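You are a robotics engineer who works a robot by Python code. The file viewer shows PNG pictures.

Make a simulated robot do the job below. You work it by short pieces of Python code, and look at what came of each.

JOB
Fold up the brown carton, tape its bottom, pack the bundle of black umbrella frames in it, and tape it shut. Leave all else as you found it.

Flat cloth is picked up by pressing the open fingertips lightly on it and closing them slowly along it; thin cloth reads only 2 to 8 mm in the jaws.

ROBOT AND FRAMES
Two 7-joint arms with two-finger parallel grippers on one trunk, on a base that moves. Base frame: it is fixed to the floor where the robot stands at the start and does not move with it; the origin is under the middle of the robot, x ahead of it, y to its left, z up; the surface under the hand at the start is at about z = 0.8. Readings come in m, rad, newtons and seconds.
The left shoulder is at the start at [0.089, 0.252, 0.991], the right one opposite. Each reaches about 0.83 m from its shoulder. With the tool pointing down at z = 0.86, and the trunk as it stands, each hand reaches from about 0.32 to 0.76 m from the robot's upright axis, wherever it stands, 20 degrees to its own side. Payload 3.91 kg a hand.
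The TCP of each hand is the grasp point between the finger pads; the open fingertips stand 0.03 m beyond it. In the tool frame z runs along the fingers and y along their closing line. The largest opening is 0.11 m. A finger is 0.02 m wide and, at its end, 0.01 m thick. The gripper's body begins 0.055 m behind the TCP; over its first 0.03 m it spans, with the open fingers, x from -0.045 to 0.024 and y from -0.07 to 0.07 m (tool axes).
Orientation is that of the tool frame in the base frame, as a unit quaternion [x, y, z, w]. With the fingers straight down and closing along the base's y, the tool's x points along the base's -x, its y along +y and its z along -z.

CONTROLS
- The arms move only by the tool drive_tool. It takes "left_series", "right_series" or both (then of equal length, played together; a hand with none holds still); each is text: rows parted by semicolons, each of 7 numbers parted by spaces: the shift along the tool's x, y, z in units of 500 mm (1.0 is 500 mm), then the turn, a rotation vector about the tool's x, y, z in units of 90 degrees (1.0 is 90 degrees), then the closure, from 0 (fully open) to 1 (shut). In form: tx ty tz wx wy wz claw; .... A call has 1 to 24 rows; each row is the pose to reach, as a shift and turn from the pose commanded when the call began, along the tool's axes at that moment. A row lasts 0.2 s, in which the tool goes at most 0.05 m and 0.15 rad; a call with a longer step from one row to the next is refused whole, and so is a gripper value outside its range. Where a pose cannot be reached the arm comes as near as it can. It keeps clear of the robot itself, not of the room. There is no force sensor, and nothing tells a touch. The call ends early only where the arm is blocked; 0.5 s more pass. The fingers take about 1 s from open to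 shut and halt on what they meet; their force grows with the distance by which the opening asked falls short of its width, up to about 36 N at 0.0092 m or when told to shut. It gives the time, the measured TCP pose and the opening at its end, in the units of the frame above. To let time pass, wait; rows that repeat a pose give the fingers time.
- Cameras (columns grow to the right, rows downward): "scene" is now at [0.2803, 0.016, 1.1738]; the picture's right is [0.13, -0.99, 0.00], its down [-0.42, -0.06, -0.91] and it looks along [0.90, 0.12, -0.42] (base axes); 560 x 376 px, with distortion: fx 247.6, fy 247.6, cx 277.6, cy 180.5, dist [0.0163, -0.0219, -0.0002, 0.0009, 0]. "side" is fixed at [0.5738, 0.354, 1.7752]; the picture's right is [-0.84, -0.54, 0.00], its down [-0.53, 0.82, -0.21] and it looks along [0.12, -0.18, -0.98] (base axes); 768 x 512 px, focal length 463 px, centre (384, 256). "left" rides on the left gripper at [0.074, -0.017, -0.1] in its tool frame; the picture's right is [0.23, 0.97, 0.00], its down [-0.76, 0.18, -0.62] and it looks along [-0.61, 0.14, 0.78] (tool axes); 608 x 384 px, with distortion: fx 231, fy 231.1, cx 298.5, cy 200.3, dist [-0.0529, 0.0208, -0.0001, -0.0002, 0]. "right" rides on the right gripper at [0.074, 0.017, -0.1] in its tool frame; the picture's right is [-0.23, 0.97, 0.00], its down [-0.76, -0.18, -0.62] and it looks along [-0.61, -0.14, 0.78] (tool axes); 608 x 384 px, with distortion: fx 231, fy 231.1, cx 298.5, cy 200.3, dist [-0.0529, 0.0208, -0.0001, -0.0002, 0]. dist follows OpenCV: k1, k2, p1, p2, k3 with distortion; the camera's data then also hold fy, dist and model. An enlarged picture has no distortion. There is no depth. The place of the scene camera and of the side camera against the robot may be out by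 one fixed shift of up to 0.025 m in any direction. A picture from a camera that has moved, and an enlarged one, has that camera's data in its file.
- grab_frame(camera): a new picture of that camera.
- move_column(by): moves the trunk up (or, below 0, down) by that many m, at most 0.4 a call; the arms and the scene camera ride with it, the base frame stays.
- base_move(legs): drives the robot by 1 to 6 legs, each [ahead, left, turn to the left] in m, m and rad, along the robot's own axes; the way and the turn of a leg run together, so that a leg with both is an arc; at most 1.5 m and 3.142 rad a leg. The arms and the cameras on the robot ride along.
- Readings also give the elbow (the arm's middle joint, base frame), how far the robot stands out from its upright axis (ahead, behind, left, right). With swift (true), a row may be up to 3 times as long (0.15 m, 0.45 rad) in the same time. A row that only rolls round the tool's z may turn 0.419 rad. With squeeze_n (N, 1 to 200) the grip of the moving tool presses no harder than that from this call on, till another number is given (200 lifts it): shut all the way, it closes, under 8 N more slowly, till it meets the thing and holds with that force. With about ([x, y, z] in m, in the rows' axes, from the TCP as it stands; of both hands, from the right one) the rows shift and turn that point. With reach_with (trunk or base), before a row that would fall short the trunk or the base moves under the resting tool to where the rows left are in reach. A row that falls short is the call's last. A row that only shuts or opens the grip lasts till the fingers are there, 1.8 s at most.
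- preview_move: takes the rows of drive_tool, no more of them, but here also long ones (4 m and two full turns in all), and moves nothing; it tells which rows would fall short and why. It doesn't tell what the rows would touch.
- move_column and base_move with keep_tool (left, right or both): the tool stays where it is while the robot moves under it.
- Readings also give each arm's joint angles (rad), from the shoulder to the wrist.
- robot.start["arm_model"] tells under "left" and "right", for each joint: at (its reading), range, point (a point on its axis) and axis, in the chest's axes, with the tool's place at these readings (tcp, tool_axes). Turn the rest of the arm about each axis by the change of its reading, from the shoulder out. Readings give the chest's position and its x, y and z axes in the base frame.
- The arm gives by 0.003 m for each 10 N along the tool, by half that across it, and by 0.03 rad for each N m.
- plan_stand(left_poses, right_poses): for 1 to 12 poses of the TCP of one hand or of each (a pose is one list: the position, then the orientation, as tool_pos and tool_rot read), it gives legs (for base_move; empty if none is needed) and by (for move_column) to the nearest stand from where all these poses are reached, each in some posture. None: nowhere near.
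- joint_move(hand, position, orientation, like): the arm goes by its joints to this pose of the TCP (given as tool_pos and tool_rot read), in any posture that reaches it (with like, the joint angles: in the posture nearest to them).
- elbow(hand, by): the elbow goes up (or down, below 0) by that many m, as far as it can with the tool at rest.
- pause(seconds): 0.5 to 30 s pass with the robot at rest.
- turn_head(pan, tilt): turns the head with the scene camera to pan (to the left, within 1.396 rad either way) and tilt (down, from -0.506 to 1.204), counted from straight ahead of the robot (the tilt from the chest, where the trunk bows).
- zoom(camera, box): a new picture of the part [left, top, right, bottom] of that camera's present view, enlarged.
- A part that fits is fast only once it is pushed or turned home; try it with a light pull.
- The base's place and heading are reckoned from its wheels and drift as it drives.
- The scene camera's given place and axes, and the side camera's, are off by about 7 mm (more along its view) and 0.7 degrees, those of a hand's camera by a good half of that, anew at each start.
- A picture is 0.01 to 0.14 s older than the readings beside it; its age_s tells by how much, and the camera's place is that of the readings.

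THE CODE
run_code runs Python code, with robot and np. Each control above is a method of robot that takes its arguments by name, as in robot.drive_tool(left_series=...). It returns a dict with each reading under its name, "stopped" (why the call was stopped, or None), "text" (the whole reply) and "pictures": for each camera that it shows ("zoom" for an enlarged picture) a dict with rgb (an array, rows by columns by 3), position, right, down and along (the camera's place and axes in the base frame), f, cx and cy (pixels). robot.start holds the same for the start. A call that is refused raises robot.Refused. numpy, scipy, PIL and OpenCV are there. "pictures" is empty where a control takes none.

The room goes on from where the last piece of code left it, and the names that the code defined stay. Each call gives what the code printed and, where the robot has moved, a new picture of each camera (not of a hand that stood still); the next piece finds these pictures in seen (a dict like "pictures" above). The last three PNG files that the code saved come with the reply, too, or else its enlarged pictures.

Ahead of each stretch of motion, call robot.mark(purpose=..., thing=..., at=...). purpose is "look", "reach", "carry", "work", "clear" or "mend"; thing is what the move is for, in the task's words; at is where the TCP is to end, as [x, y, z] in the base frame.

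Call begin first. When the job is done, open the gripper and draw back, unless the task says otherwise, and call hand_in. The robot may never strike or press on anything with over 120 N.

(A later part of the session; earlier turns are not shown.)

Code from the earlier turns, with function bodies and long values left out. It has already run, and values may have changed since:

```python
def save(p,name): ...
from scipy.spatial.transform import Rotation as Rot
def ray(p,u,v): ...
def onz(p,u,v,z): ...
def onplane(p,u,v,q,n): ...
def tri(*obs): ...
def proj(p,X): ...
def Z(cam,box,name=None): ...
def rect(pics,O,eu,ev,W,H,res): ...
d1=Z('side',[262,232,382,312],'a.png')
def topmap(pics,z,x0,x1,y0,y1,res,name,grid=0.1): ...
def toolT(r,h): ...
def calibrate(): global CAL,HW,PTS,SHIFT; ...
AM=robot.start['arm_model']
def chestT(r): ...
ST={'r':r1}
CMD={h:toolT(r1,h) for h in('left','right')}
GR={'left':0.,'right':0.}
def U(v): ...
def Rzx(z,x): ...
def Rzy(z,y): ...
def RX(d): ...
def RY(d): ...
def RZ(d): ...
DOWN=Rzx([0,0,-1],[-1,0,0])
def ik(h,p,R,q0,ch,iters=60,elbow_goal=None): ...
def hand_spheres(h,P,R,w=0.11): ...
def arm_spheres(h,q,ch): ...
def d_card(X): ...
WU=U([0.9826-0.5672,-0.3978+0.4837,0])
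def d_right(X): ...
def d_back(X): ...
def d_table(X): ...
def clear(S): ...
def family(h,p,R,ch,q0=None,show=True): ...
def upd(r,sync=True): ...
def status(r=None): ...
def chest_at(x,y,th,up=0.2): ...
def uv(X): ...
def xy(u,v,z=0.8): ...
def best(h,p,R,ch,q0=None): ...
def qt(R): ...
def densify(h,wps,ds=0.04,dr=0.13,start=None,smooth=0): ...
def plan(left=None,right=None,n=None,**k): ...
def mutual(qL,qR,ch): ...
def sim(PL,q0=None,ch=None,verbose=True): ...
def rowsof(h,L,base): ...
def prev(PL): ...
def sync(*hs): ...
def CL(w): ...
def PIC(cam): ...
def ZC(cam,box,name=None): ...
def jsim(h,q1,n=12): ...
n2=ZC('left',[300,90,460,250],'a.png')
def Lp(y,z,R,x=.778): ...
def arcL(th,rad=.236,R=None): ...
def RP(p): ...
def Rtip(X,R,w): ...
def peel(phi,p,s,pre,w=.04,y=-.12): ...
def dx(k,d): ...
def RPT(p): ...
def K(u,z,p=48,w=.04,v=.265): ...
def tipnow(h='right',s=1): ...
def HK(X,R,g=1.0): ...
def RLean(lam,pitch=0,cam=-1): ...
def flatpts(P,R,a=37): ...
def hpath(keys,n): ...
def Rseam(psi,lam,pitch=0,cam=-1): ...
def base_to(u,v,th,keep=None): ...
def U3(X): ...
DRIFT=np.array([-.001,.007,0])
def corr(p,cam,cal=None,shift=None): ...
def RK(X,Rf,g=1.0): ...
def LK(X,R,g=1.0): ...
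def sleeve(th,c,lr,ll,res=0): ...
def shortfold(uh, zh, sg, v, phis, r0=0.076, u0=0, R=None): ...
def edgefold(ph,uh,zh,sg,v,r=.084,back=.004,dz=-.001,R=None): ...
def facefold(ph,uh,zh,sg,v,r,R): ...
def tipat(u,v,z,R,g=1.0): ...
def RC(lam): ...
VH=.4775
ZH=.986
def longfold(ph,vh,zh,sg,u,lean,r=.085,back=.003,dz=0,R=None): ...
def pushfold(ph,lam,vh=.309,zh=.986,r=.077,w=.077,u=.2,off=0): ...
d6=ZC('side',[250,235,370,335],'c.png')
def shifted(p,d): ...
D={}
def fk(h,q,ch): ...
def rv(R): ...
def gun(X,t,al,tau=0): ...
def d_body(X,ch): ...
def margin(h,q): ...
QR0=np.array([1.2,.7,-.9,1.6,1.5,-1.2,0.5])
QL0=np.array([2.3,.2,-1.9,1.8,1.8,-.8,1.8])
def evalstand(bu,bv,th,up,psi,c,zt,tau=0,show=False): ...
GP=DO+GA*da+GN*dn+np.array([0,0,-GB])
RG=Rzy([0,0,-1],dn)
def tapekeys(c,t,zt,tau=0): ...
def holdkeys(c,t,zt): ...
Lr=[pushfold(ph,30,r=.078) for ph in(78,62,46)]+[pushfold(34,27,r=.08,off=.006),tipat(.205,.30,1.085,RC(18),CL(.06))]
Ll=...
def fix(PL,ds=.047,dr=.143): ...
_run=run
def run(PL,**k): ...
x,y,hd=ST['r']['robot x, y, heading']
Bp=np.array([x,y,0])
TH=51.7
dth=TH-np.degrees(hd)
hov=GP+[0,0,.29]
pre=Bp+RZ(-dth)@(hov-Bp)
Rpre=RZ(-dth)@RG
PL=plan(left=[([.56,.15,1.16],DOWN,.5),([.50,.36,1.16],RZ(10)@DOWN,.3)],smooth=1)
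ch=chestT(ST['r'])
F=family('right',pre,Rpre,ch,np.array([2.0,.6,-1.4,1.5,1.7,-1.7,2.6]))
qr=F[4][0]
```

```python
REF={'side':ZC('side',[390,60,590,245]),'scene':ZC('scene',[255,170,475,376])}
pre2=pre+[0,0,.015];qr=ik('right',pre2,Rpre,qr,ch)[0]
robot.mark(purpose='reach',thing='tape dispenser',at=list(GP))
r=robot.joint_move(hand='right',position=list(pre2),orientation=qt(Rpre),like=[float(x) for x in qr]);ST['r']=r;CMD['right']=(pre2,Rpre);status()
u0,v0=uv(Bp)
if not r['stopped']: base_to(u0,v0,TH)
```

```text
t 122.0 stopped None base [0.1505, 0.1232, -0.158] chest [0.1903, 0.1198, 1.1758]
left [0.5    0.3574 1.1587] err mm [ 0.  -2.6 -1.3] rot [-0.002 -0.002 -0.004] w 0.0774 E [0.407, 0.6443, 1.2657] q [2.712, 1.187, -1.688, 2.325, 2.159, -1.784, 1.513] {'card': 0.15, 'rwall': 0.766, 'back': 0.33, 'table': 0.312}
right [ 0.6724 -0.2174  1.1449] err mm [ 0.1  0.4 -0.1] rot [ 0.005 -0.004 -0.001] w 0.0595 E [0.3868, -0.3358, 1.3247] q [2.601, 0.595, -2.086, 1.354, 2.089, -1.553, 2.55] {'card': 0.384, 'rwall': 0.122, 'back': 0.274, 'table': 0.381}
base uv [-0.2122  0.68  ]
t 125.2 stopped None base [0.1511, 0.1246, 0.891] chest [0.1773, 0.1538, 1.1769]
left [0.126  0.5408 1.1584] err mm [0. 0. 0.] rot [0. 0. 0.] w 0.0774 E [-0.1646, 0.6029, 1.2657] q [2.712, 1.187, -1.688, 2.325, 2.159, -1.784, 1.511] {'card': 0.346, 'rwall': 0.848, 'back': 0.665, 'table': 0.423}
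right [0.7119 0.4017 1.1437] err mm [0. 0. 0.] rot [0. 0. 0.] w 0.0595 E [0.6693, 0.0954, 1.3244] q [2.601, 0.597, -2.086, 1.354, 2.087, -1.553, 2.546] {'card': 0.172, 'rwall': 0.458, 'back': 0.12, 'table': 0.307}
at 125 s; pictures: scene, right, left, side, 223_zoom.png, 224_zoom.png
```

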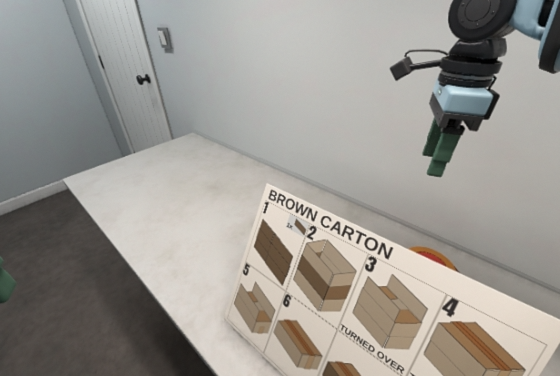

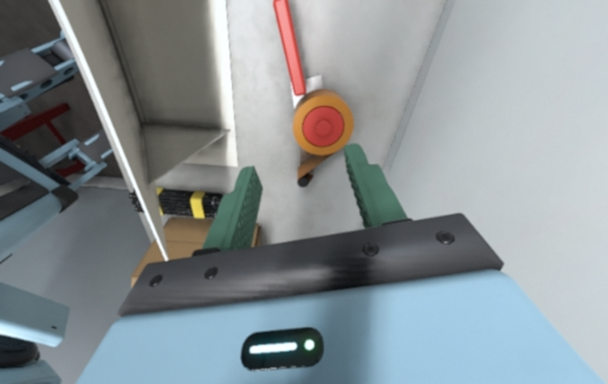

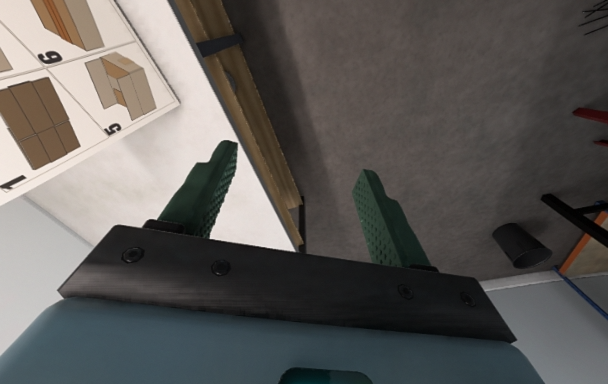

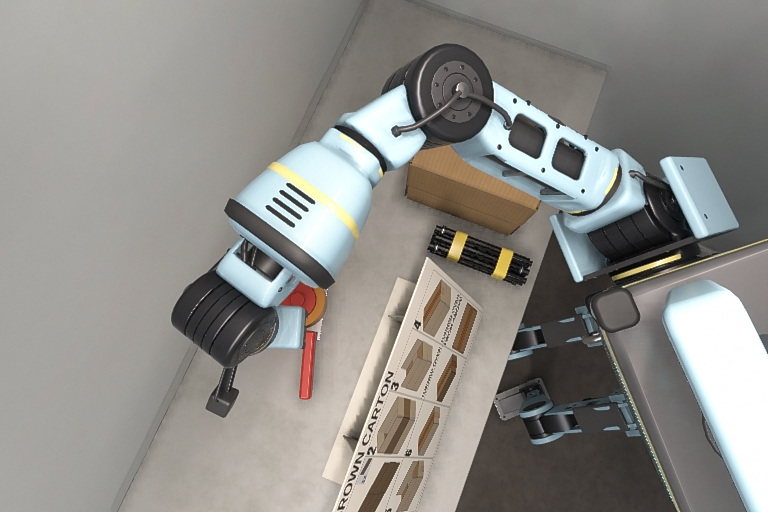

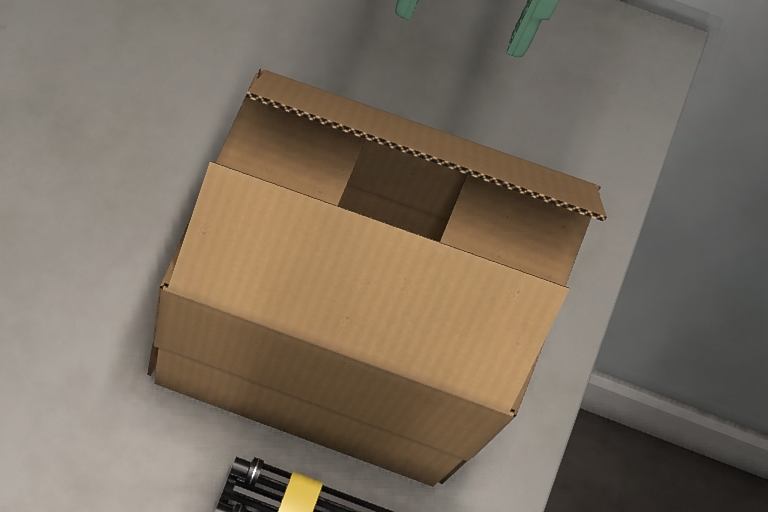

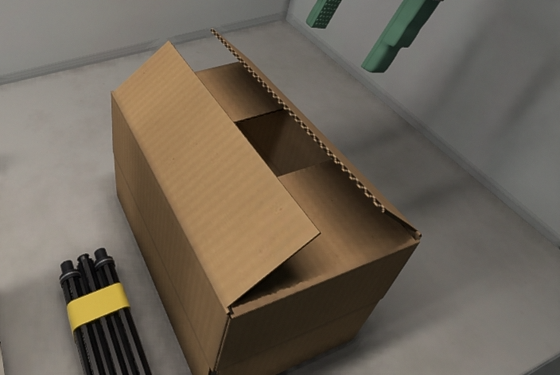

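```python
cr=corr(seen['right'],'right')
g1=ZC('right',[240,0,390,200],'a.png')
for n,a,z in[('roller',(303,181),.858),('hub',(324,128),.861),('hfront',(301,94),.849),('hrear',(280,0),.849)]:
    X=onz(cr,*a,z);print(n,X,X-D[n])
PL=plan(right=[(GP+[.003,-.004,.085],RG,CL(.055))]);sim(PL)
run(PL)
g2=ZC('right',[180,0,440,240],'b.png')
```

```text
roller [0.7717 0.2333 0.858 ] [ 0.0024 -0.0023  0.001 ]
hub [0.7716 0.3506 0.861 ] [ 0.0059 -0.0054 -0.0025]
hfront [0.7174 0.389  0.849 ] [ 0.0036 -0.0035  0.003 ]
hrear [0.6537 0.495  0.849 ] [ 0.007  -0.0073  0.003 ]
sim right rows 6 ikerr 0.000 {'card': (0.09, 3), 'rwall': (0.458, 0), 'back': (0.121, 0), 'table': (0.178, 5)} q [ 2.27  0.59 -2.21  1.47  1.88 -1.14  2.64] E [0.69 0.12 1.23]
mutual 0.380
t 126.9 stopped None base [0.1511, 0.1246, 0.892] chest [0.1767, 0.1555, 1.1729]
left [0.1256 0.5407 1.1585] err mm [-0.4 -0.1  0.1] rot [ 0.002  0.001 -0.   ] w 0.0774 E [-0.1643, 0.6024, 1.2648] q [2.721, 1.185, -1.682, 2.321, 2.166, -1.791, 1.513] {'card': 0.346, 'rwall': 0.85, 'back': 0.666, 'table': 0.422}
right [0.7057 0.409  0.9267] err mm [-0.3  1.1  1.7] rot [-0.002  0.001 -0.005] w 0.0555 E [0.6925, 0.1239, 1.2341] q [2.288, 0.592, -2.208, 1.47, 1.895, -1.152, 2.642] {'card': 0.092, 'rwall': 0.46, 'back': 0.125, 'table': 0.179}
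at 127 s; pictures: scene, right, side, a.png, b.png
```

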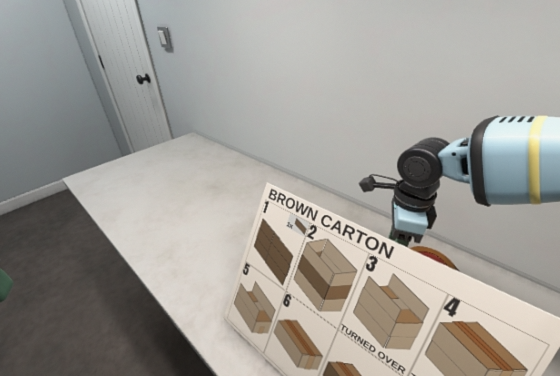

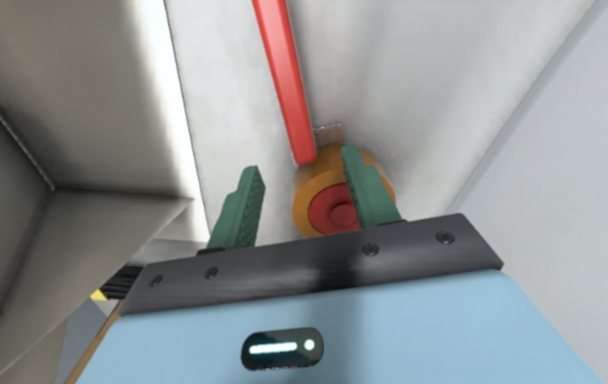

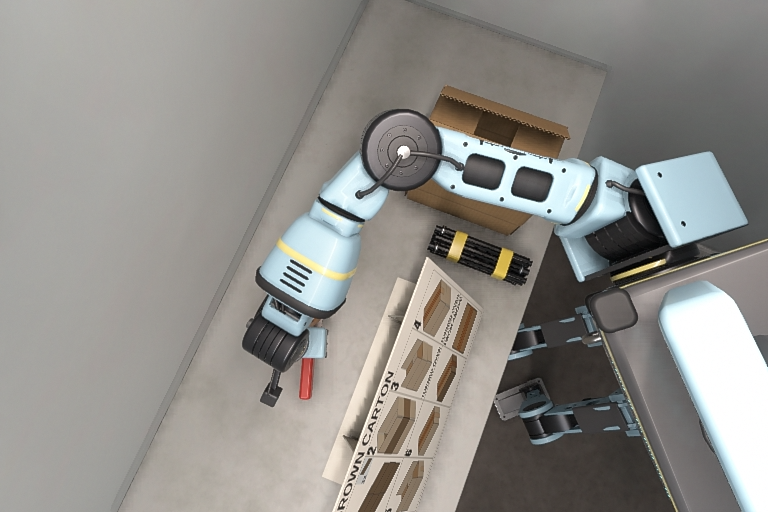

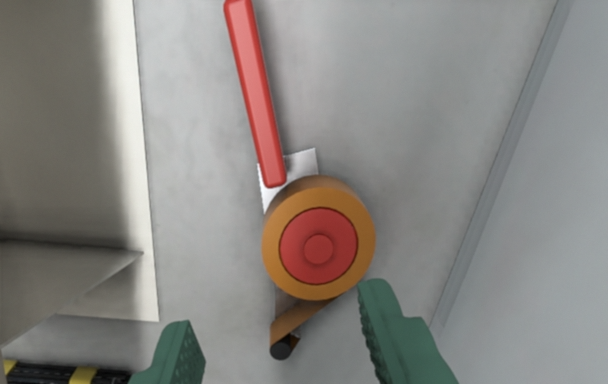

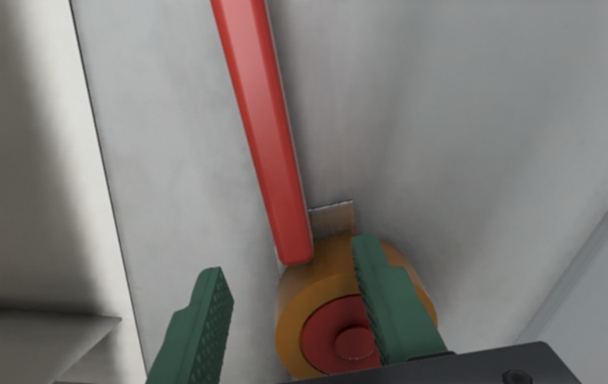

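```python
for n,a,b in[('hub',(319,248),(354,343)),('hfront',(274,186),(296,264)),('plate2',(316,148),(353,201))]:
    X,e=tri((g1,*a),(g2,*b));print(n,X,e)
H=[onz(g2,*a,.846) for a in[(278,250),(313,250),(212,0),(264,0)]];print(np.array(H))
m0=(H[0]+H[1])/2;m1=(H[2]+H[3])/2;da2=U(m0-m1);print(np.degrees(np.arctan2(da2[1],da2[0])),np.linalg.norm(np.cross(H[0]-H[1],da2)))
hf=onz(g2,296,264,.848);ro=onz(g1,280,350,.858);hr=onz(g1,237,1,.848);print(hf,ro,hr,np.degrees(np.arctan2(*(hf-hr)[1::-1])))
dn2=np.array([-da2[1],da2[0],0]);print('handle front rel roller',(hf-ro)@da2,(m0-ro)@dn2)
```

```text
hub [0.7699 0.3508 0.8605] [0.0008, 0.0008]
hfront [0.7159 0.3877 0.8496] [0.0006, 0.0006]
plate2 [0.7452 0.4202 0.8066] [0.0005, 0.0005]
[[0.7042 0.3915 0.846 ]
 [0.7235 0.3978 0.846 ]
 [0.6473 0.4868 0.846 ]
 [0.6667 0.4931 0.846 ]]
-59.206496564449296 0.019825621343354007
[0.7167 0.3871 0.848 ] [0.7718 0.2313 0.858 ] [0.6538 0.4951 0.848 ] -59.74854874040613
handle front rel roller -0.16206629470820463 0.033818624420956164
at 127 s; pictures: none, as the robot has not moved
```

```python
an=np.radians(-59.4);da2=np.array([np.cos(an),np.sin(an),0]);dn2=np.array([-da2[1],da2[0],0])
hf2=np.array([.7162,.3873,0]);hf2=hf2+dn2*((m0-hf2)@dn2)*.5
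GP2=hf2-.018*da2+[0,0,.840];RG2=Rzy([0,0,-1],dn2);print(GP2)
GA,GN,GB=-.1805,.0348,-.009
HOME=dict(P=GP2.copy(),R=RG2.copy(),base=list(ST['r']['robot x, y, heading']))
PL=plan(right=[(GP2+[0,0,.035],RG2,CL(.045),.03),(GP2,RG2,None,.018)]);sim(PL)
run(PL,quiet=True);run(plan(right=[(None,None,1.0)],n=1))
g3=ZC('right',[180,0,440,240],'b.png')
```

```text
[0.7078 0.4032 0.84  ]
sim right rows 4 ikerr 0.000 {'card': (0.064, 3), 'rwall': (0.46, 0), 'back': (0.124, 0), 'table': (0.093, 3)} q [ 2.13  0.57 -2.25  1.41  1.82 -1.    2.66] E [0.69 0.14 1.19]
mutual 0.380
t 129.0 stopped None base [0.1511, 0.1246, 0.892] chest [0.1767, 0.1556, 1.1733]
left [0.1256 0.5409 1.1583] err mm [-0.4  0.1 -0.1] rot [0. 0. 0.] w 0.0774 E [-0.1643, 0.6024, 1.2648] q [2.719, 1.185, -1.682, 2.323, 2.164, -1.789, 1.513] {'card': 0.346, 'rwall': 0.85, 'back': 0.666, 'table': 0.422}
right [0.7057 0.4034 0.8412] err mm [-2.1  0.2  1.2] rot [-0.002  0.001  0.004] w 0.022 E [0.6911, 0.137, 1.1829] q [2.1, 0.581, -2.19, 1.417, 1.773, -1.042, 2.674] {'card': 0.062, 'rwall': 0.46, 'back': 0.127, 'table': 0.094}
at 129 s; pictures: scene, right, side, b.png
```

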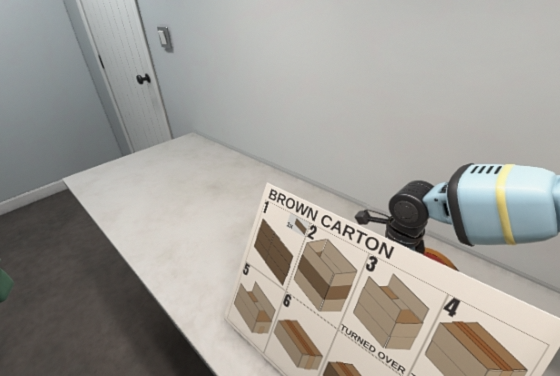

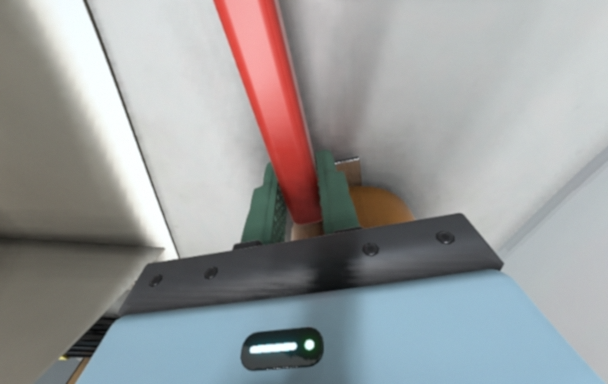

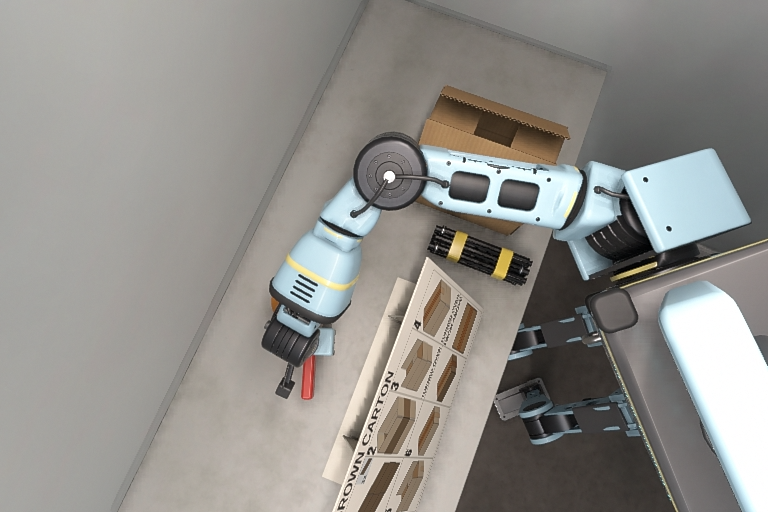

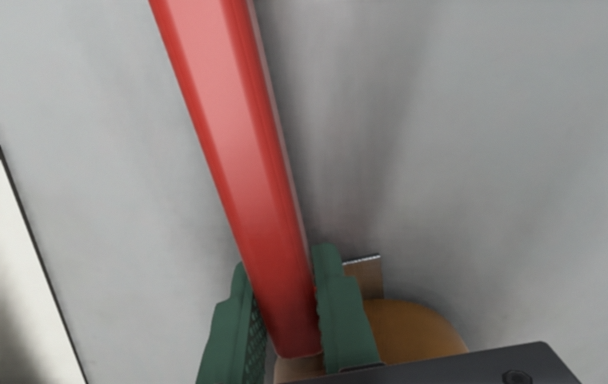

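```python
import inspect
status()
print(HOME)
```

```text
t 129.0 stopped None base [0.1511, 0.1246, 0.892] chest [0.1767, 0.1556, 1.1733]
left [0.1256 0.5409 1.1583] err mm [-0.4  0.1 -0.1] rot [0. 0. 0.] w 0.0774 E [-0.1643, 0.6024, 1.2648] q [2.719, 1.185, -1.682, 2.323, 2.164, -1.789, 1.513] {'card': 0.346, 'rwall': 0.85, 'back': 0.666, 'table': 0.422}
right [0.7057 0.4034 0.8412] err mm [-2.1  0.2  1.2] rot [-0.002  0.001  0.004] w 0.022 E [0.6911, 0.137, 1.1829] q [2.1, 0.581, -2.19, 1.417, 1.773, -1.042, 2.674] {'card': 0.062, 'rwall': 0.46, 'back': 0.127, 'table': 0.094}
{'P': array([0.7078, 0.4032, 0.84  ]), 'R': array([[-0.509 ,  0.8607,  0.    ],
       [ 0.8607,  0.509 ,  0.    ],
       [ 0.    ,  0.    , -1.    ]]), 'base': [0.1511, 0.1246, 0.892]}
at 129 s; pictures: none, as the robot has not moved
```

```python
pS=PIC('side');pC=PIC('scene');pR=PIC('right')
from PIL import Image
Image.fromarray(pS['rgb']).save('side.png');Image.fromarray(pC['rgb']).save('scene.png');Image.fromarray(pR['rgb']).save('right.png')
```

```text
at 129 s; pictures: side.png, scene.png, right.png
```

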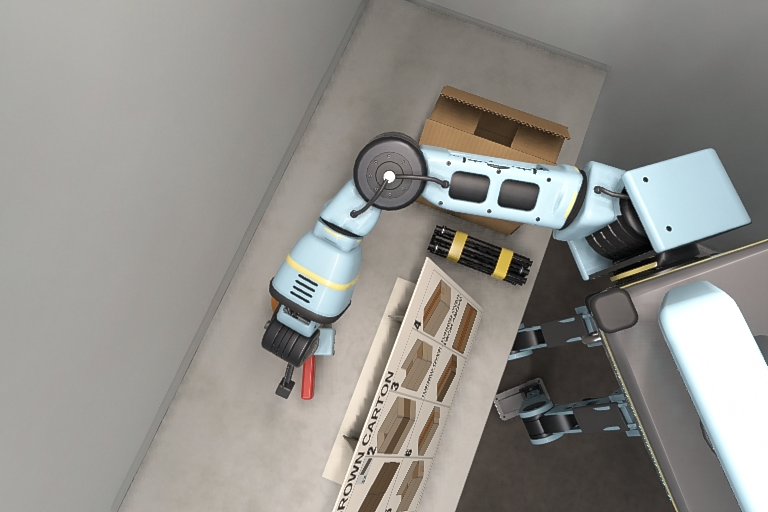

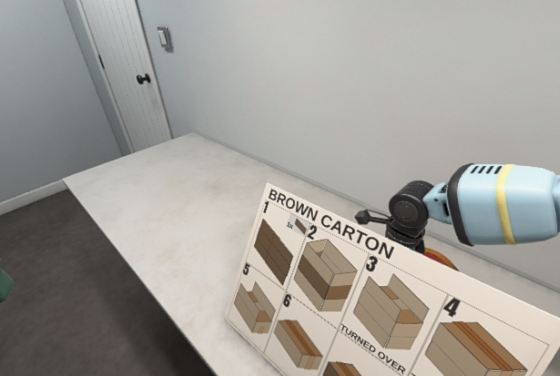

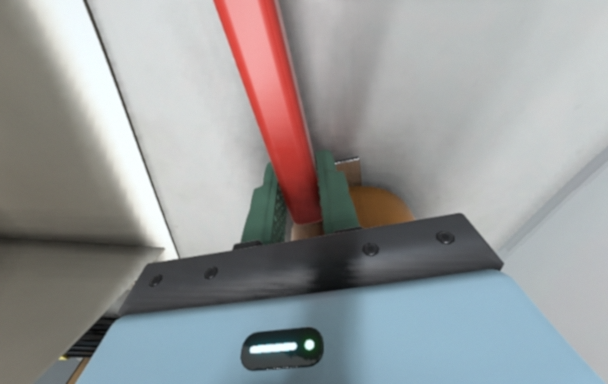

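```python
P0,R0=CMD['right']
PL=plan(right=[(P0+[0,0,.03],R0,1,.015),(P0+[0,0,.31],R0,1)])
q=sim(PL);prev(PL)
c=xy(.20,.397)
for bv,th in[(.64,-10),(.66,-10),(.68,-10),(.64,-5),(.64,-15)]:
    print(bv,th,evalstand(-.212,bv,th,.18,0,c,.9875),evalstand(-.36,bv,th,.18,0,c,.9875))
```

```text
sim right rows 9 ikerr 0.000 {'card': (0.067, 0), 'rwall': (0.46, 0), 'back': (0.124, 0), 'table': (0.108, 0)} q [ 2.58  0.6  -2.02  1.35  2.06 -1.6   2.57] E [0.67 0.1  1.32]
mutual 0.380
every row is in reach
0.64 -10 [0.107, 0.125, 0.126, np.float64(0.088), 0.004, 0.007, np.float64(0.071), np.float64(0.064), 0.069] [-9, -9, 0.123, 0.138, np.float64(0.085), np.float64(0.093), 0.139, np.float64(0.076), 0.069]
0.66 -10 [0.1, 0.113, 0.13, np.float64(0.099), 0.021, 0.024, np.float64(0.083), 0.046, 0.069] [-9, -9, 0.108, 0.143, np.float64(0.096), np.float64(0.104), 0.144, np.float64(0.068), 0.069]
0.68 -10 [0.086, 0.097, 0.135, np.float64(0.112), 0.038, 0.041, np.float64(0.098), 0.027, 0.069] [-9, -9, 0.091, 0.147, np.float64(0.109), np.float64(0.117), 0.145, 0.045, 0.069]
0.64 -5 [0.122, 0.137, 0.117, np.float64(0.084), -9, -9, 0.059, 0.036, 0.069] [-9, -9, 0.137, 0.135, np.float64(0.081), np.float64(0.088), 0.139, 0.052, 0.069]
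0.64 -15 [-9, 0.108, 0.137, np.float64(0.096), 0.023, 0.024, np.float64(0.079), 0.058, 0.069] [-9, -9, 0.102, 0.14, np.float64(0.095), np.float64(0.102), 0.141, 0.097, 0.069]
at 129 s; pictures: scene, side
```

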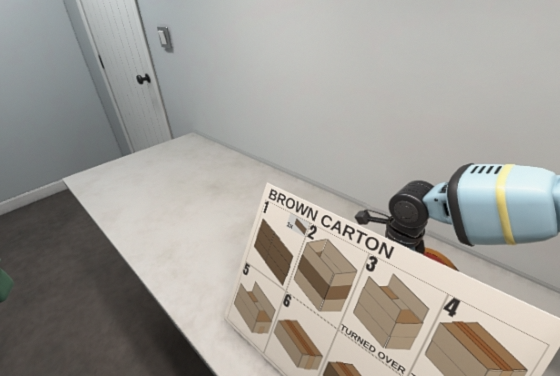

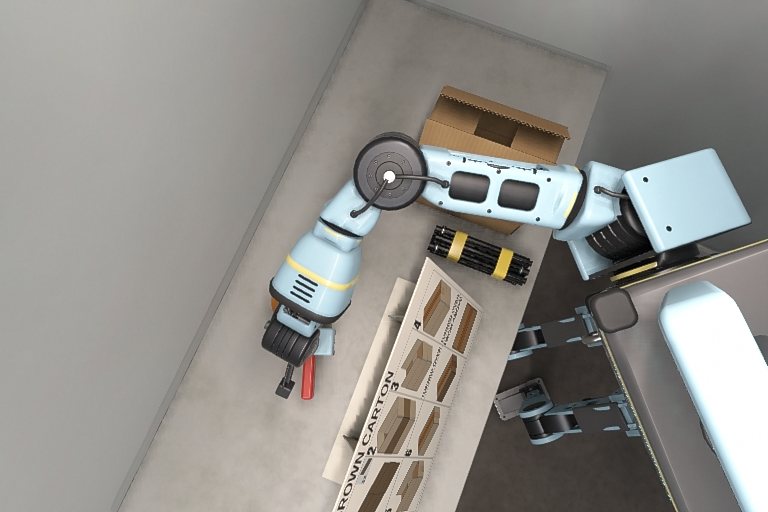

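```python
robot.mark(purpose='carry',thing='tape dispenser',at=[float(x) for x in P0+[0,0,.31]])
run(PL)
ZC('scene',[280,20,560,220],'z1.png');
```

```text
t 131.4 stopped None base [0.1511, 0.1246, 0.892] chest [0.1779, 0.1544, 1.1746]
left [0.1262 0.5411 1.1582] err mm [ 0.2  0.3 -0.2] rot [ 0.     0.003 -0.   ] w 0.0774 E [-0.1653, 0.6046, 1.2661] q [2.717, 1.185, -1.684, 2.323, 2.164, -1.789, 1.513] {'card': 0.345, 'rwall': 0.848, 'back': 0.665, 'table': 0.422}
right [0.7052 0.4045 1.1508] err mm [-2.6  1.3  0.8] rot [0.001 0.011 0.003] w 0.022 E [0.6704, 0.0974, 1.3143] q [2.567, 0.607, -1.991, 1.349, 2.049, -1.613, 2.576] {'card': 0.167, 'rwall': 0.458, 'back': 0.125, 'table': 0.304}
at 131 s; pictures: scene, right, side, z1.png
```

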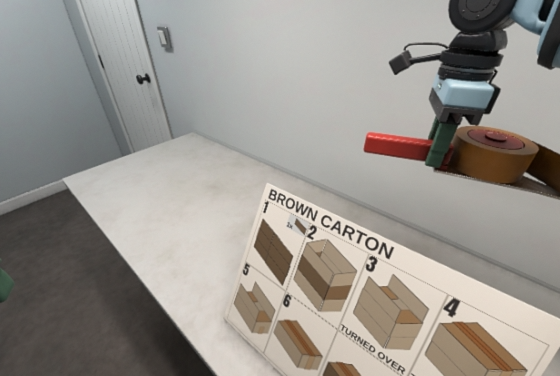

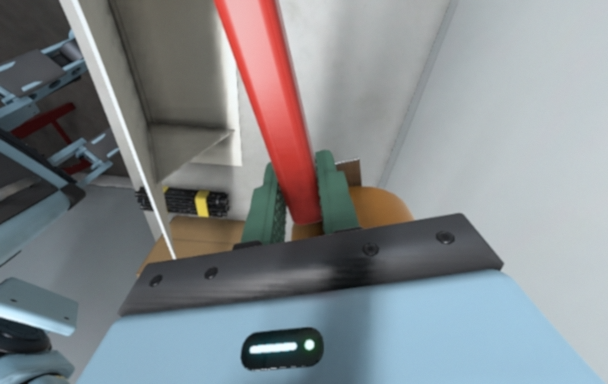

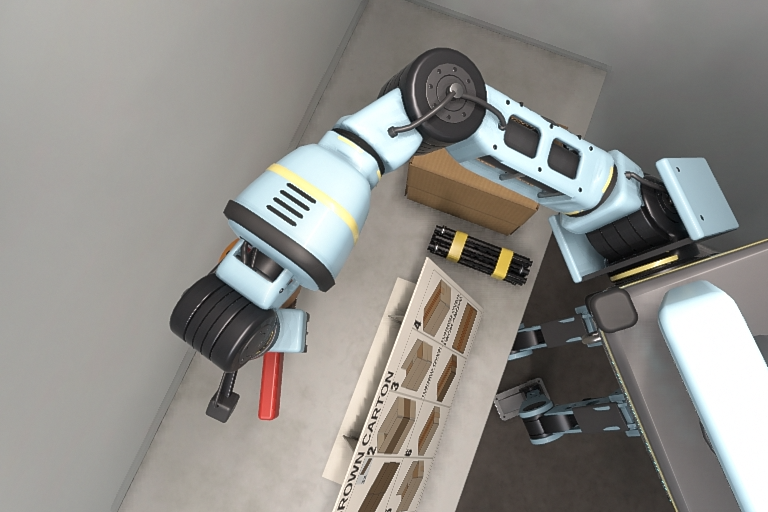

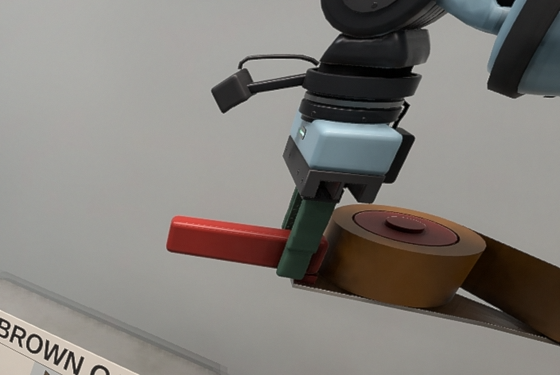

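```python
B=xy(-.212,.66);r=ST['r'];x,y,h=r['robot x, y, heading']
Pend=np.array([B[0],B[1],0])+RZ(0.5-np.degrees(h))@(CMD['right'][0]-np.array([x,y,0]))
print(Pend,U3(Pend))
robot.mark(purpose='carry',thing='tape dispenser',at=[float(v) for v in Pend])
base_to(-.212,.66,0.5)
print(PTS)
```

```text
[ 0.724  -0.1483  1.15  ] [0.2935 0.2967 1.15  ]
base uv [-0.2124  0.6594]
t 134.2 stopped None base [0.1551, 0.1044, 0.016] chest [0.1968, 0.1066, 1.1747]
left [0.4597 0.3942 1.1584] err mm [0. 0. 0.] rot [0. 0. 0.] w 0.0774 E [0.3225, 0.6582, 1.2657] q [2.717, 1.185, -1.684, 2.323, 2.164, -1.789, 1.513] {'card': 0.156, 'rwall': 0.809, 'back': 0.362, 'table': 0.32}
right [ 0.7264 -0.1382  1.1511] err mm [0. 0. 0.] rot [0. 0. 0.] w 0.022 E [0.4723, -0.3043, 1.314] q [2.567, 0.602, -1.995, 1.349, 2.044, -1.614, 2.578] {'card': 0.332, 'rwall': 0.13, 'back': 0.213, 'table': 0.356}
{'nl': array([0.6659, 0.1639, 0.8078]), 'nr': array([ 0.6637, -0.2386,  0.8107]), 'cardbr': array([0.4465, 0.1532, 0.8026]), 'notch': array([0.75  , 0.1667, 0.8072]), 'fl': array([0.9343, 0.1622, 0.8041]), 'cardtr': array([0.5912, 0.183 , 1.0638]), 'roller': array([0.7706, 0.2286, 0.8549]), 'slotn': array([ 0.75  , -0.0024,  0.8112]), 'fr': array([ 0.9329, -0.2424,  0.812 ]), 'cbase': array([0.6311, 0.1931, 0.8018]), 'blade': array([0.7868, 0.2509, 0.8543]), 'hub': array([0.7676, 0.3488, 0.8577])}
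at 134 s; pictures: scene, right, left, side
```

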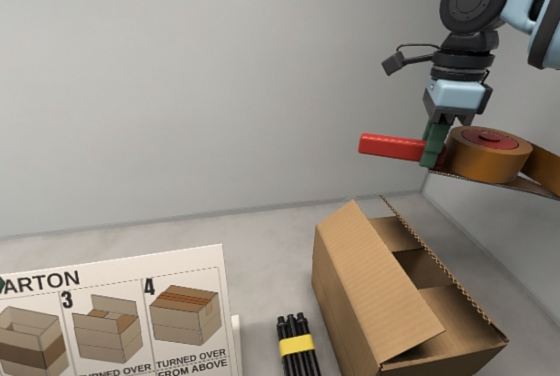

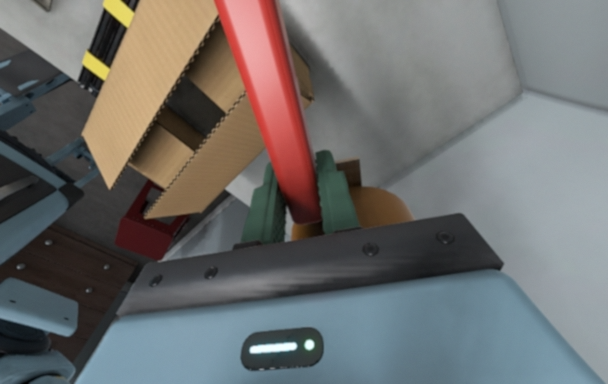

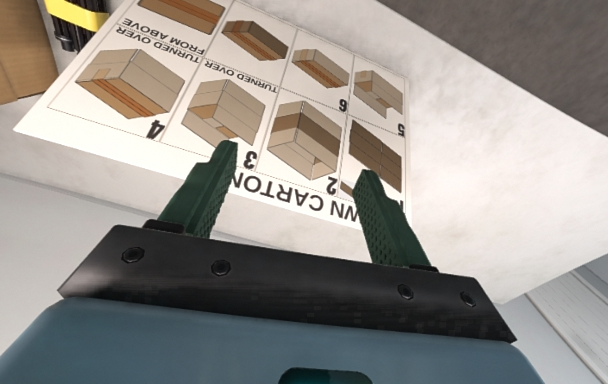

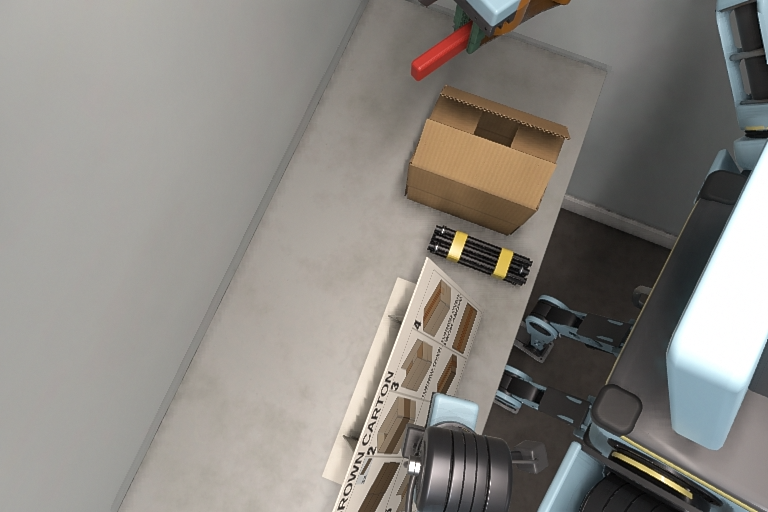

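```python
zc=ZC('scene',[290,185,560,376],'zc.png');zs=ZC('side',[390,70,590,250],'zs.png');zr=ZC('right',[60,0,330,240],'zr.png')
pC=PIC('scene');pL=PIC('left');pS=PIC('side');pR=PIC('right')
print(zc['rgb'].shape,zs['rgb'].shape,zr['rgb'].shape)
for nm,p in(('scene',pC),('left',pL),('side',pS)):
    print(nm,proj(p,PTS['cardtr']),proj(p,PTS['cardtr']+DRIFT))
```

```text
(375, 560, 3) (512, 768, 3) (384, 608, 3)
scene [[220.4711 244.7148]] [[215.2411 245.222 ]]
left [[ 16.2122 127.0866]] [[ 26.5019 130.4897]]
side [[428.818  253.7375]] [[426.9516 257.7279]]
at 134 s; pictures: zc.png, zs.png, zr.png
```

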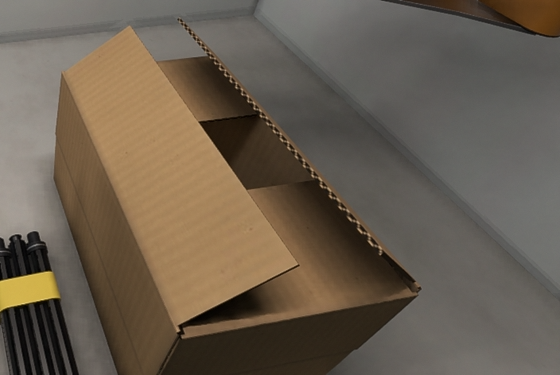

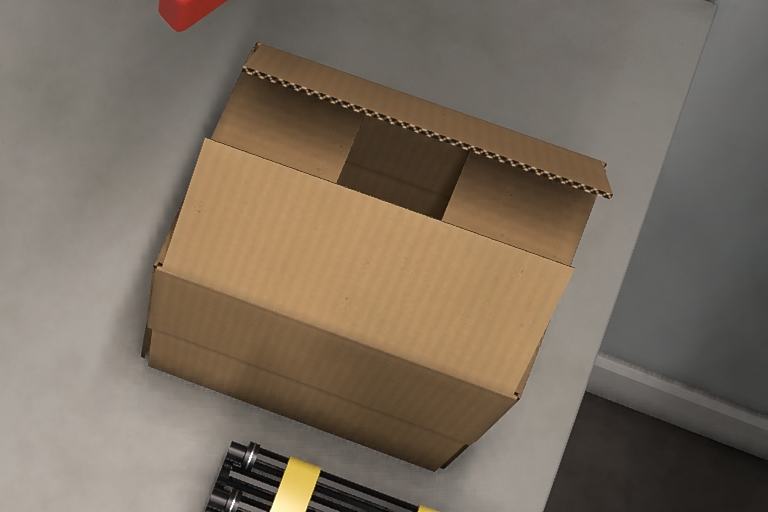

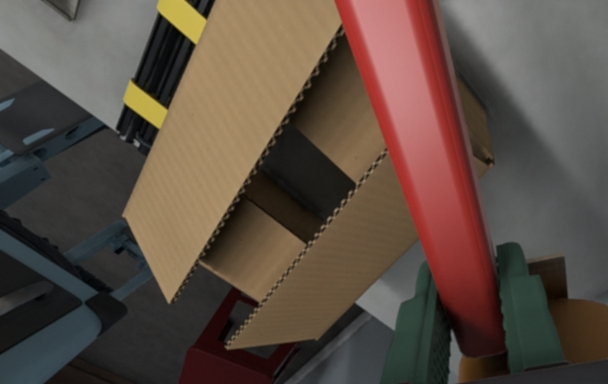

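```python
obs={'Lnear':((299,265),(171,303),(574,267)),'Rnear':((383,252),(226,348),(612,197)),'NL':((181,333),(123,216),(519,397)),'NR':((419,290),(316,340),(606,164)),
'Lfar':((131,26),None,(205,138)),'Rfar':((179,19),None,(243,68)),'FL':((62,73),None,(157,265)),'FR':(None,(494,162),(257,43))}
for k,(a,b,c_) in obs.items():
    s=k
    if a and b:
        X,e=tri((zc,*a),(zr,*b));s+=f' sc+r {U3(X)} {e} side@z {U3(onz(zs,*c_,X[2]))}'
    if a:
        X,e=tri((zc,*a),(zs,*c_));s+=f' | sc+side {U3(X)} {e}'
    if b:
        X,e=tri((zr,*b),(zs,*c_));s+=f' | r+side {U3(X)} {e}'
    print(s)
```

```text
Lnear sc+r [0.0834 0.4093 1.0409] [0.0008, 0.0008] side@z [0.0855 0.4166 1.0409] | sc+side [0.0843 0.4125 1.0394] [0.0029, 0.0029] | r+side [0.0828 0.4115 1.0379] [0.0035, 0.0035]
Rnear sc+r [0.0779 0.3612 1.0492] [0.0008, 0.0008] side@z [0.0796 0.3702 1.0492] | sc+side [0.0783 0.3674 1.0505] [0.0033, 0.0033] | r+side [0.0767 0.3636 1.0456] [0.004, 0.004]
NL sc+r [0.0797 0.4755 0.9879] [0.0002, 0.0002] side@z [0.0806 0.4827 0.9879] | sc+side [0.0799 0.4776 0.9847] [0.0034, 0.0034] | r+side [0.0779 0.4787 0.9833] [0.0025, 0.0025]
NR sc+r [0.0728 0.3016 0.9862] [0.0018, 0.0018] side@z [0.0766 0.3097 0.9862] | sc+side [0.0746 0.305  0.9836] [0.0028, 0.0028] | r+side [0.0741 0.3038 0.9849] [0.0046, 0.0046]
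Lfar | sc+side [0.3182 0.4125 1.0375] [0.0045, 0.0045]
Rfar | sc+side [0.3122 0.3642 1.0443] [0.0041, 0.0041]
FL | sc+side [0.3222 0.4782 0.9805] [0.0029, 0.0029]
FR | r+side [0.3163 0.2995 0.9704] [0.0029, 0.0029]
at 134 s; pictures: none, as the robot has not moved
```

```python
DRIFT=np.array([-.0014,-.0012,0.])
c=xy(.1975,.3905);zt=.9875;t=-U(xy(.318,.3915)-xy(.077,.3895))
print(t,-WU)
print(evalstand(-.212,.66,0.9-11.7,.18,0,c,zt,0,True))
print('QR0',QR0,'QL0',QL0)
print(np.array(AM['right']['range']).round(2).tolist());print(np.array(AM['left']['range']).round(2).tolist())
o=xy(.1975,.3905,zt)
K0,_=gun(o-(.1205+.012+.03)*t+[0,0,-.05],t,97)
K00,_=gun(o-(.1205+.012+.05)*t+[0,0,.03],t,97)
PL=plan(right=[K00,K0])
q=sim(PL);prev(PL)
for k in PL['right']:
    p,R,g=k;X=p-GA*(-R[:,0])-GN*R[:,1]-GB*R[:,2];print(U3(p),U3(X))
```

```text
[-0.9776 -0.2106 -0.    ] [-0.9793 -0.2025 -0.    ]
[ 1.71  0.35 -0.93  0.51  2.55 -1.69  1.74] [0.084  0.2529 1.1097] 0.10395938363018938
[ 1.63  0.35 -0.48  0.79  2.22 -1.69  2.01] [0.0756 0.2445 1.094 ] 0.10735479782052575
[ 1.19  0.56 -0.19  1.63  2.25 -1.51  2.26] [-0.0193  0.1928  0.9937] 0.133
[ 0.83  0.66  0.12  2.11  2.35 -1.45  2.05] [-0.1124  0.1748  0.9477] 0.10180827832031483
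[ 0.69  0.22  0.64  2.43  2.4  -1.83  2.13] [-0.112   0.2913  0.8726] 0.027172629817321603
[ 0.18  0.45  0.57  2.42  2.42 -1.7   1.51] [-0.2746  0.2533  0.8812] 0.03020578073066016
[ 0.54  0.59  0.26  2.22  2.33 -1.54  2.12] [-0.176   0.2013  0.9079] 0.08636837163201208
[ 1.99 -0.27 -1.55  1.59  1.16 -1.57  1.52] [0.1714 0.7236 1.1805] 0.04368159190534491
[ 2.35  0.12 -1.99  1.87  1.25 -0.68  2.27] [0.1967 0.85   1.2868] 0.076
[0.104, 0.107, 0.133, np.float64(0.102), 0.027, 0.03, np.float64(0.086), 0.044, 0.076]
QR0 [ 1.2  0.7 -0.9  1.6  1.5 -1.2  0.5] QL0 [ 2.3  0.2 -1.9  1.8  1.8 -0.8  1.8]
[[-1.15, 2.97], [-0.4, 2.57], [-2.57, 2.57], [0.03, 2.51], [-2.86, 2.86], [-2.01, 2.01], [-3.0, 3.0]]
[[-1.15, 2.97], [-0.4, 2.57], [-2.57, 2.57], [0.03, 2.51], [-2.86, 2.86], [-2.01, 2.01], [-3.0, 3.0]]
sim right rows 15 ikerr 0.030 {'card': (0.337, 14), 'rwall': (0.123, 2), 'back': (0.11, 12), 'table': (0.231, 14)} q [ 1.86  0.29 -1.26  0.33  2.84 -1.73  1.66] E [ 0.55 -0.21  1.13]
mutual 0.380
right hand would fall short: row 11, 12, 13, 14, 15 (row 11: the arm is stretched; short by 0.008 m and 0.07 rad; the last pose is in reach with the trunk moved by -0.05 m; with reach_with the robot looks for a place from which the rows are in reach)
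[0.3087 0.3121 1.1543] [0.1898 0.1746 1.1259]
[0.3195 0.3181 1.1575] [0.2051 0.1821 1.1097]
[0.3303 0.3241 1.1607] [0.2208 0.1921 1.094 ]
[0.341  0.3302 1.1639] [0.2368 0.2045 1.079 ]
[0.3518 0.3362 1.1672] [0.2531 0.2192 1.065 ]
[0.3626 0.3422 1.1704] [0.2696 0.2359 1.0523]
[0.3734 0.3482 1.1736] [0.2861 0.2547 1.0412]
[0.3842 0.3542 1.1768] [0.3026 0.2752 1.0319]
[0.3949 0.3602 1.18  ] [0.3191 0.2972 1.0246]
[0.4057 0.3662 1.1832] [0.3353 0.3206 1.0194]
[0.4165 0.3723 1.1864] [0.3513 0.3449 1.0165]
[0.4273 0.3783 1.1896] [0.3668 0.37   1.016 ]
[0.4353 0.3835 1.1874] [0.3787 0.392  1.0125]
[0.426  0.3834 1.1499] [0.3694 0.3919 0.975 ]
[0.4166 0.3833 1.1124] [0.36   0.3918 0.9375]
at 134 s; pictures: scene, side
```

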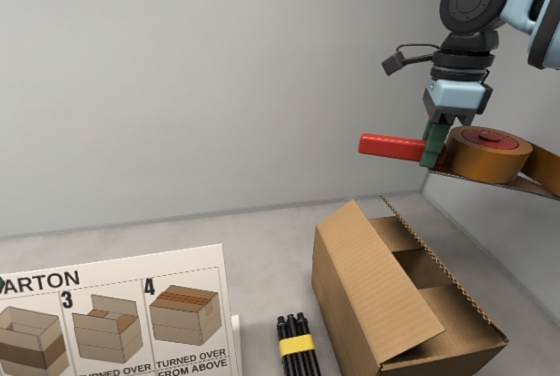

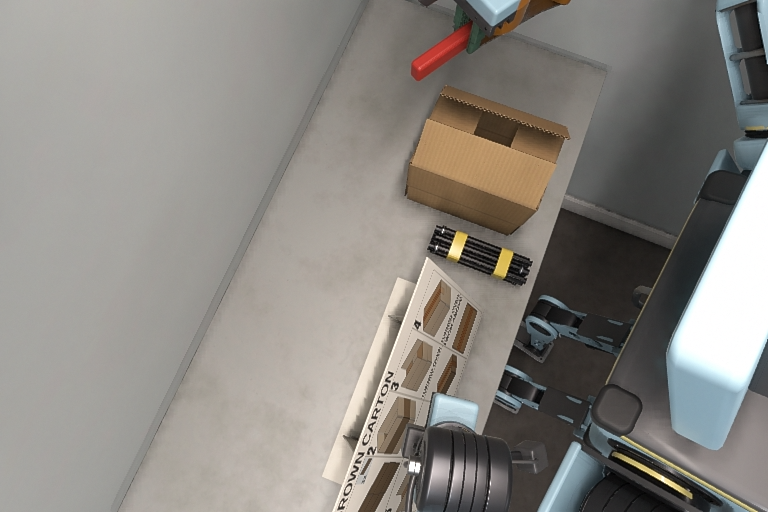

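```python
import os,glob
print(os.getcwd(),[(f,int(os.path.getmtime(f))%100000) for f in sorted(glob.glob('*.png'),key=os.path.getmtime)][-40:])
pics={k:v for k,v in globals().items() if isinstance(v,dict) and 'rgb' in v}
Xr=PTS['roller']
for k,v in pics.items():
    try:
        uvp=proj(v,Xr)[0];d=(Xr-np.array(v['position']))@np.array(v['along'])
        print(k,v.get('cam'),v['rgb'].shape,np.round(uvp),round(float(d),2),round(float(v['f']/d)))
    except Exception as e: print(k,e)
```

```text
/workdir/runs/start0 [('c.png', 38512), ('a.png', 38857), ('b.png', 38900), ('side.png', 38960), ('scene.png', 38960), ('right.png', 38960), ('z1.png', 39030), ('zc.png', 39057), ('zs.png', 39059), ('zr.png', 39060)]
zc scene (375, 560, 3) [-96. 111.] 0.61 744
zs side (512, 768, 3) [-63. 504.] 0.94 1399
zd None (512, 768, 3) [245.  21.] 0.94 923
d1 None (512, 768, 3) [476. 122.] 0.94 3139
d2 None (375, 560, 3) [352. 224.] 0.6 3087
d3 None (384, 608, 3) [635. 315.] 0.28 4351
d4 None (512, 768, 3) [478.  48.] 0.94 1477
e1 None (375, 560, 3) [-735.  -93.] 0.6 2577
e2 None (375, 560, 3) [-15. -16.] 0.6 2101
e3 None (384, 608, 3) [620. 294.] 0.28 1907
f1 None (375, 560, 3) [-1078.  -105.] 0.6 2164
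f2 None (375, 560, 3) [ 780. -196.] 0.6 1355
f3 None (512, 768, 3) [-996.  849.] 0.94 3588
f4 None (384, 608, 3) [1138.  368.] 0.28 1935
f5 None (384, 608, 3) [548. 421.] 0.42 1080
f6 None (384, 608, 3) [766. 533.] 0.28 1906
g1 right (384, 608, 3) [278. 350.] 0.48 904
g2 right (384, 608, 3) [295. 438.] 0.31 1154
g3 right (384, 608, 3) [302. 546.] 0.24 1497
SD side (512, 768, 3) [331. 250.] 0.94 493
h1 None (512, 768, 3) [-337.   28.] 0.94 1256
h2 None (375, 560, 3) [83. 89.] 0.76 781
h3 None (384, 608, 3) [437. 253.] 0.44 859
h4 None (384, 608, 3) [225. 283.] 0.44 1789
h5 None (384, 608, 3) [261. 259.] 0.57 454
h6 None (512, 768, 3) [-1144.  1126.] 0.94 3139
c5 left (384, 608, 3) [260. 260.] 0.58 454
cg side (512, 768, 3) [-143.  -34.] 0.94 1028
ch1 side (512, 768, 3) [-350.   26.] 0.94 1261
k1 None (384, 608, 3) [264. 241.] 0.57 392
cl left (384, 608, 3) [382. 240.] 0.45 517
cr right (384, 608, 3) [302. 182.] 0.48 486
cs scene (376, 560, 3) [192. 254.] 0.59 418
m2 None (384, 608, 3) [376. 237.] 0.5 644
m3 None (512, 768, 3) [-286.  537.] 0.94 2009
c3 side (512, 768, 3) [-307.  533.] 0.94 2018
c2 scene (375, 560, 3) [83. 76.] 0.77 774
cr3 right (384, 608, 3) [433. 254.] 0.44 844
n1 right (384, 608, 3) [397. 549.] 0.42 891
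n2 left (384, 608, 3) [479. 283.] 0.15 3597
n3 right (384, 608, 3) [351. 518.] 0.41 806
n4 scene (375, 560, 3) [-46. 125.] 0.56 1079
n5 scene (375, 560, 3) [-577.   58.] 0.56 2250
n6 left (384, 608, 3) [623. 232.] 0.2 5465
s1 side (512, 768, 3) [285. 501.] 0.94 1121
s2 scene (375, 560, 3) [-21. 245.] 0.56 1036
s3 scene (375, 560, 3) [-587.  122.] 0.56 2764
s4 scene (375, 560, 3) [-317.  425.] 0.56 1776
s5 side (512, 768, 3) [ 365. 1102.] 0.94 2522
s6 right (384, 608, 3) [529. 603.] 0.41 949
s7 scene (375, 560, 3) [-398.  509.] 0.56 1510
DL left (384, 608, 3) [ 64. 192.] 0.4 1554
a1 left (384, 608, 3) [450. 305.] 0.46 788
a2 scene (375, 560, 3) [ 17. 225.] 0.59 828
a3 side (512, 768, 3) [ -6. 447.] 0.94 1399
b1 side (512, 768, 3) [-51. 518.] 0.94 1362
b2 scene (375, 560, 3) [-48. 140.] 0.6 785
cd side (512, 768, 3) [333. 247.] 0.94 492
d5 side (512, 768, 3) [ 514. -296.] 0.94 2519
d6 side (512, 768, 3) [501.  62.] 0.94 2519
DLs left (384, 608, 3) [ 58. 192.] 0.4 1554
pS side (512, 768, 3) [333. 247.] 0.94 492
pC scene (376, 560, 3) [229. 246.] 0.61 408
pR right (384, 608, 3) [ -210. -1242.] 0.16 1455
zr right (384, 608, 3) [ 113. -692.] 0.16 2253
pL left (384, 608, 3) [150. 172.] 0.47 490
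at 134 s; pictures: none, as the robot has not moved
```

```python
import cv2
def rect(p,O,ex,ey,rx,ry,s=2500):
    xs=np.arange(rx[0],rx[1],1/s);ys=np.arange(ry[0],ry[1],1/s);Xg,Yg=np.meshgrid(xs,ys)
    P=O+Xg.reshape(-1,1)*ex+Yg.reshape(-1,1)*ey;m=proj(p,P).astype(np.float32).reshape(len(ys),len(xs),2)
    return cv2.remap(np.asarray(p['rgb']).astype(np.uint8),m[...,0],m[...,1],cv2.INTER_CUBIC)
save(d1,'a.png');save(d6,'b.png');save(n2,'c.png')
```

```text
at 134 s; pictures: a.png, b.png, c.png
```

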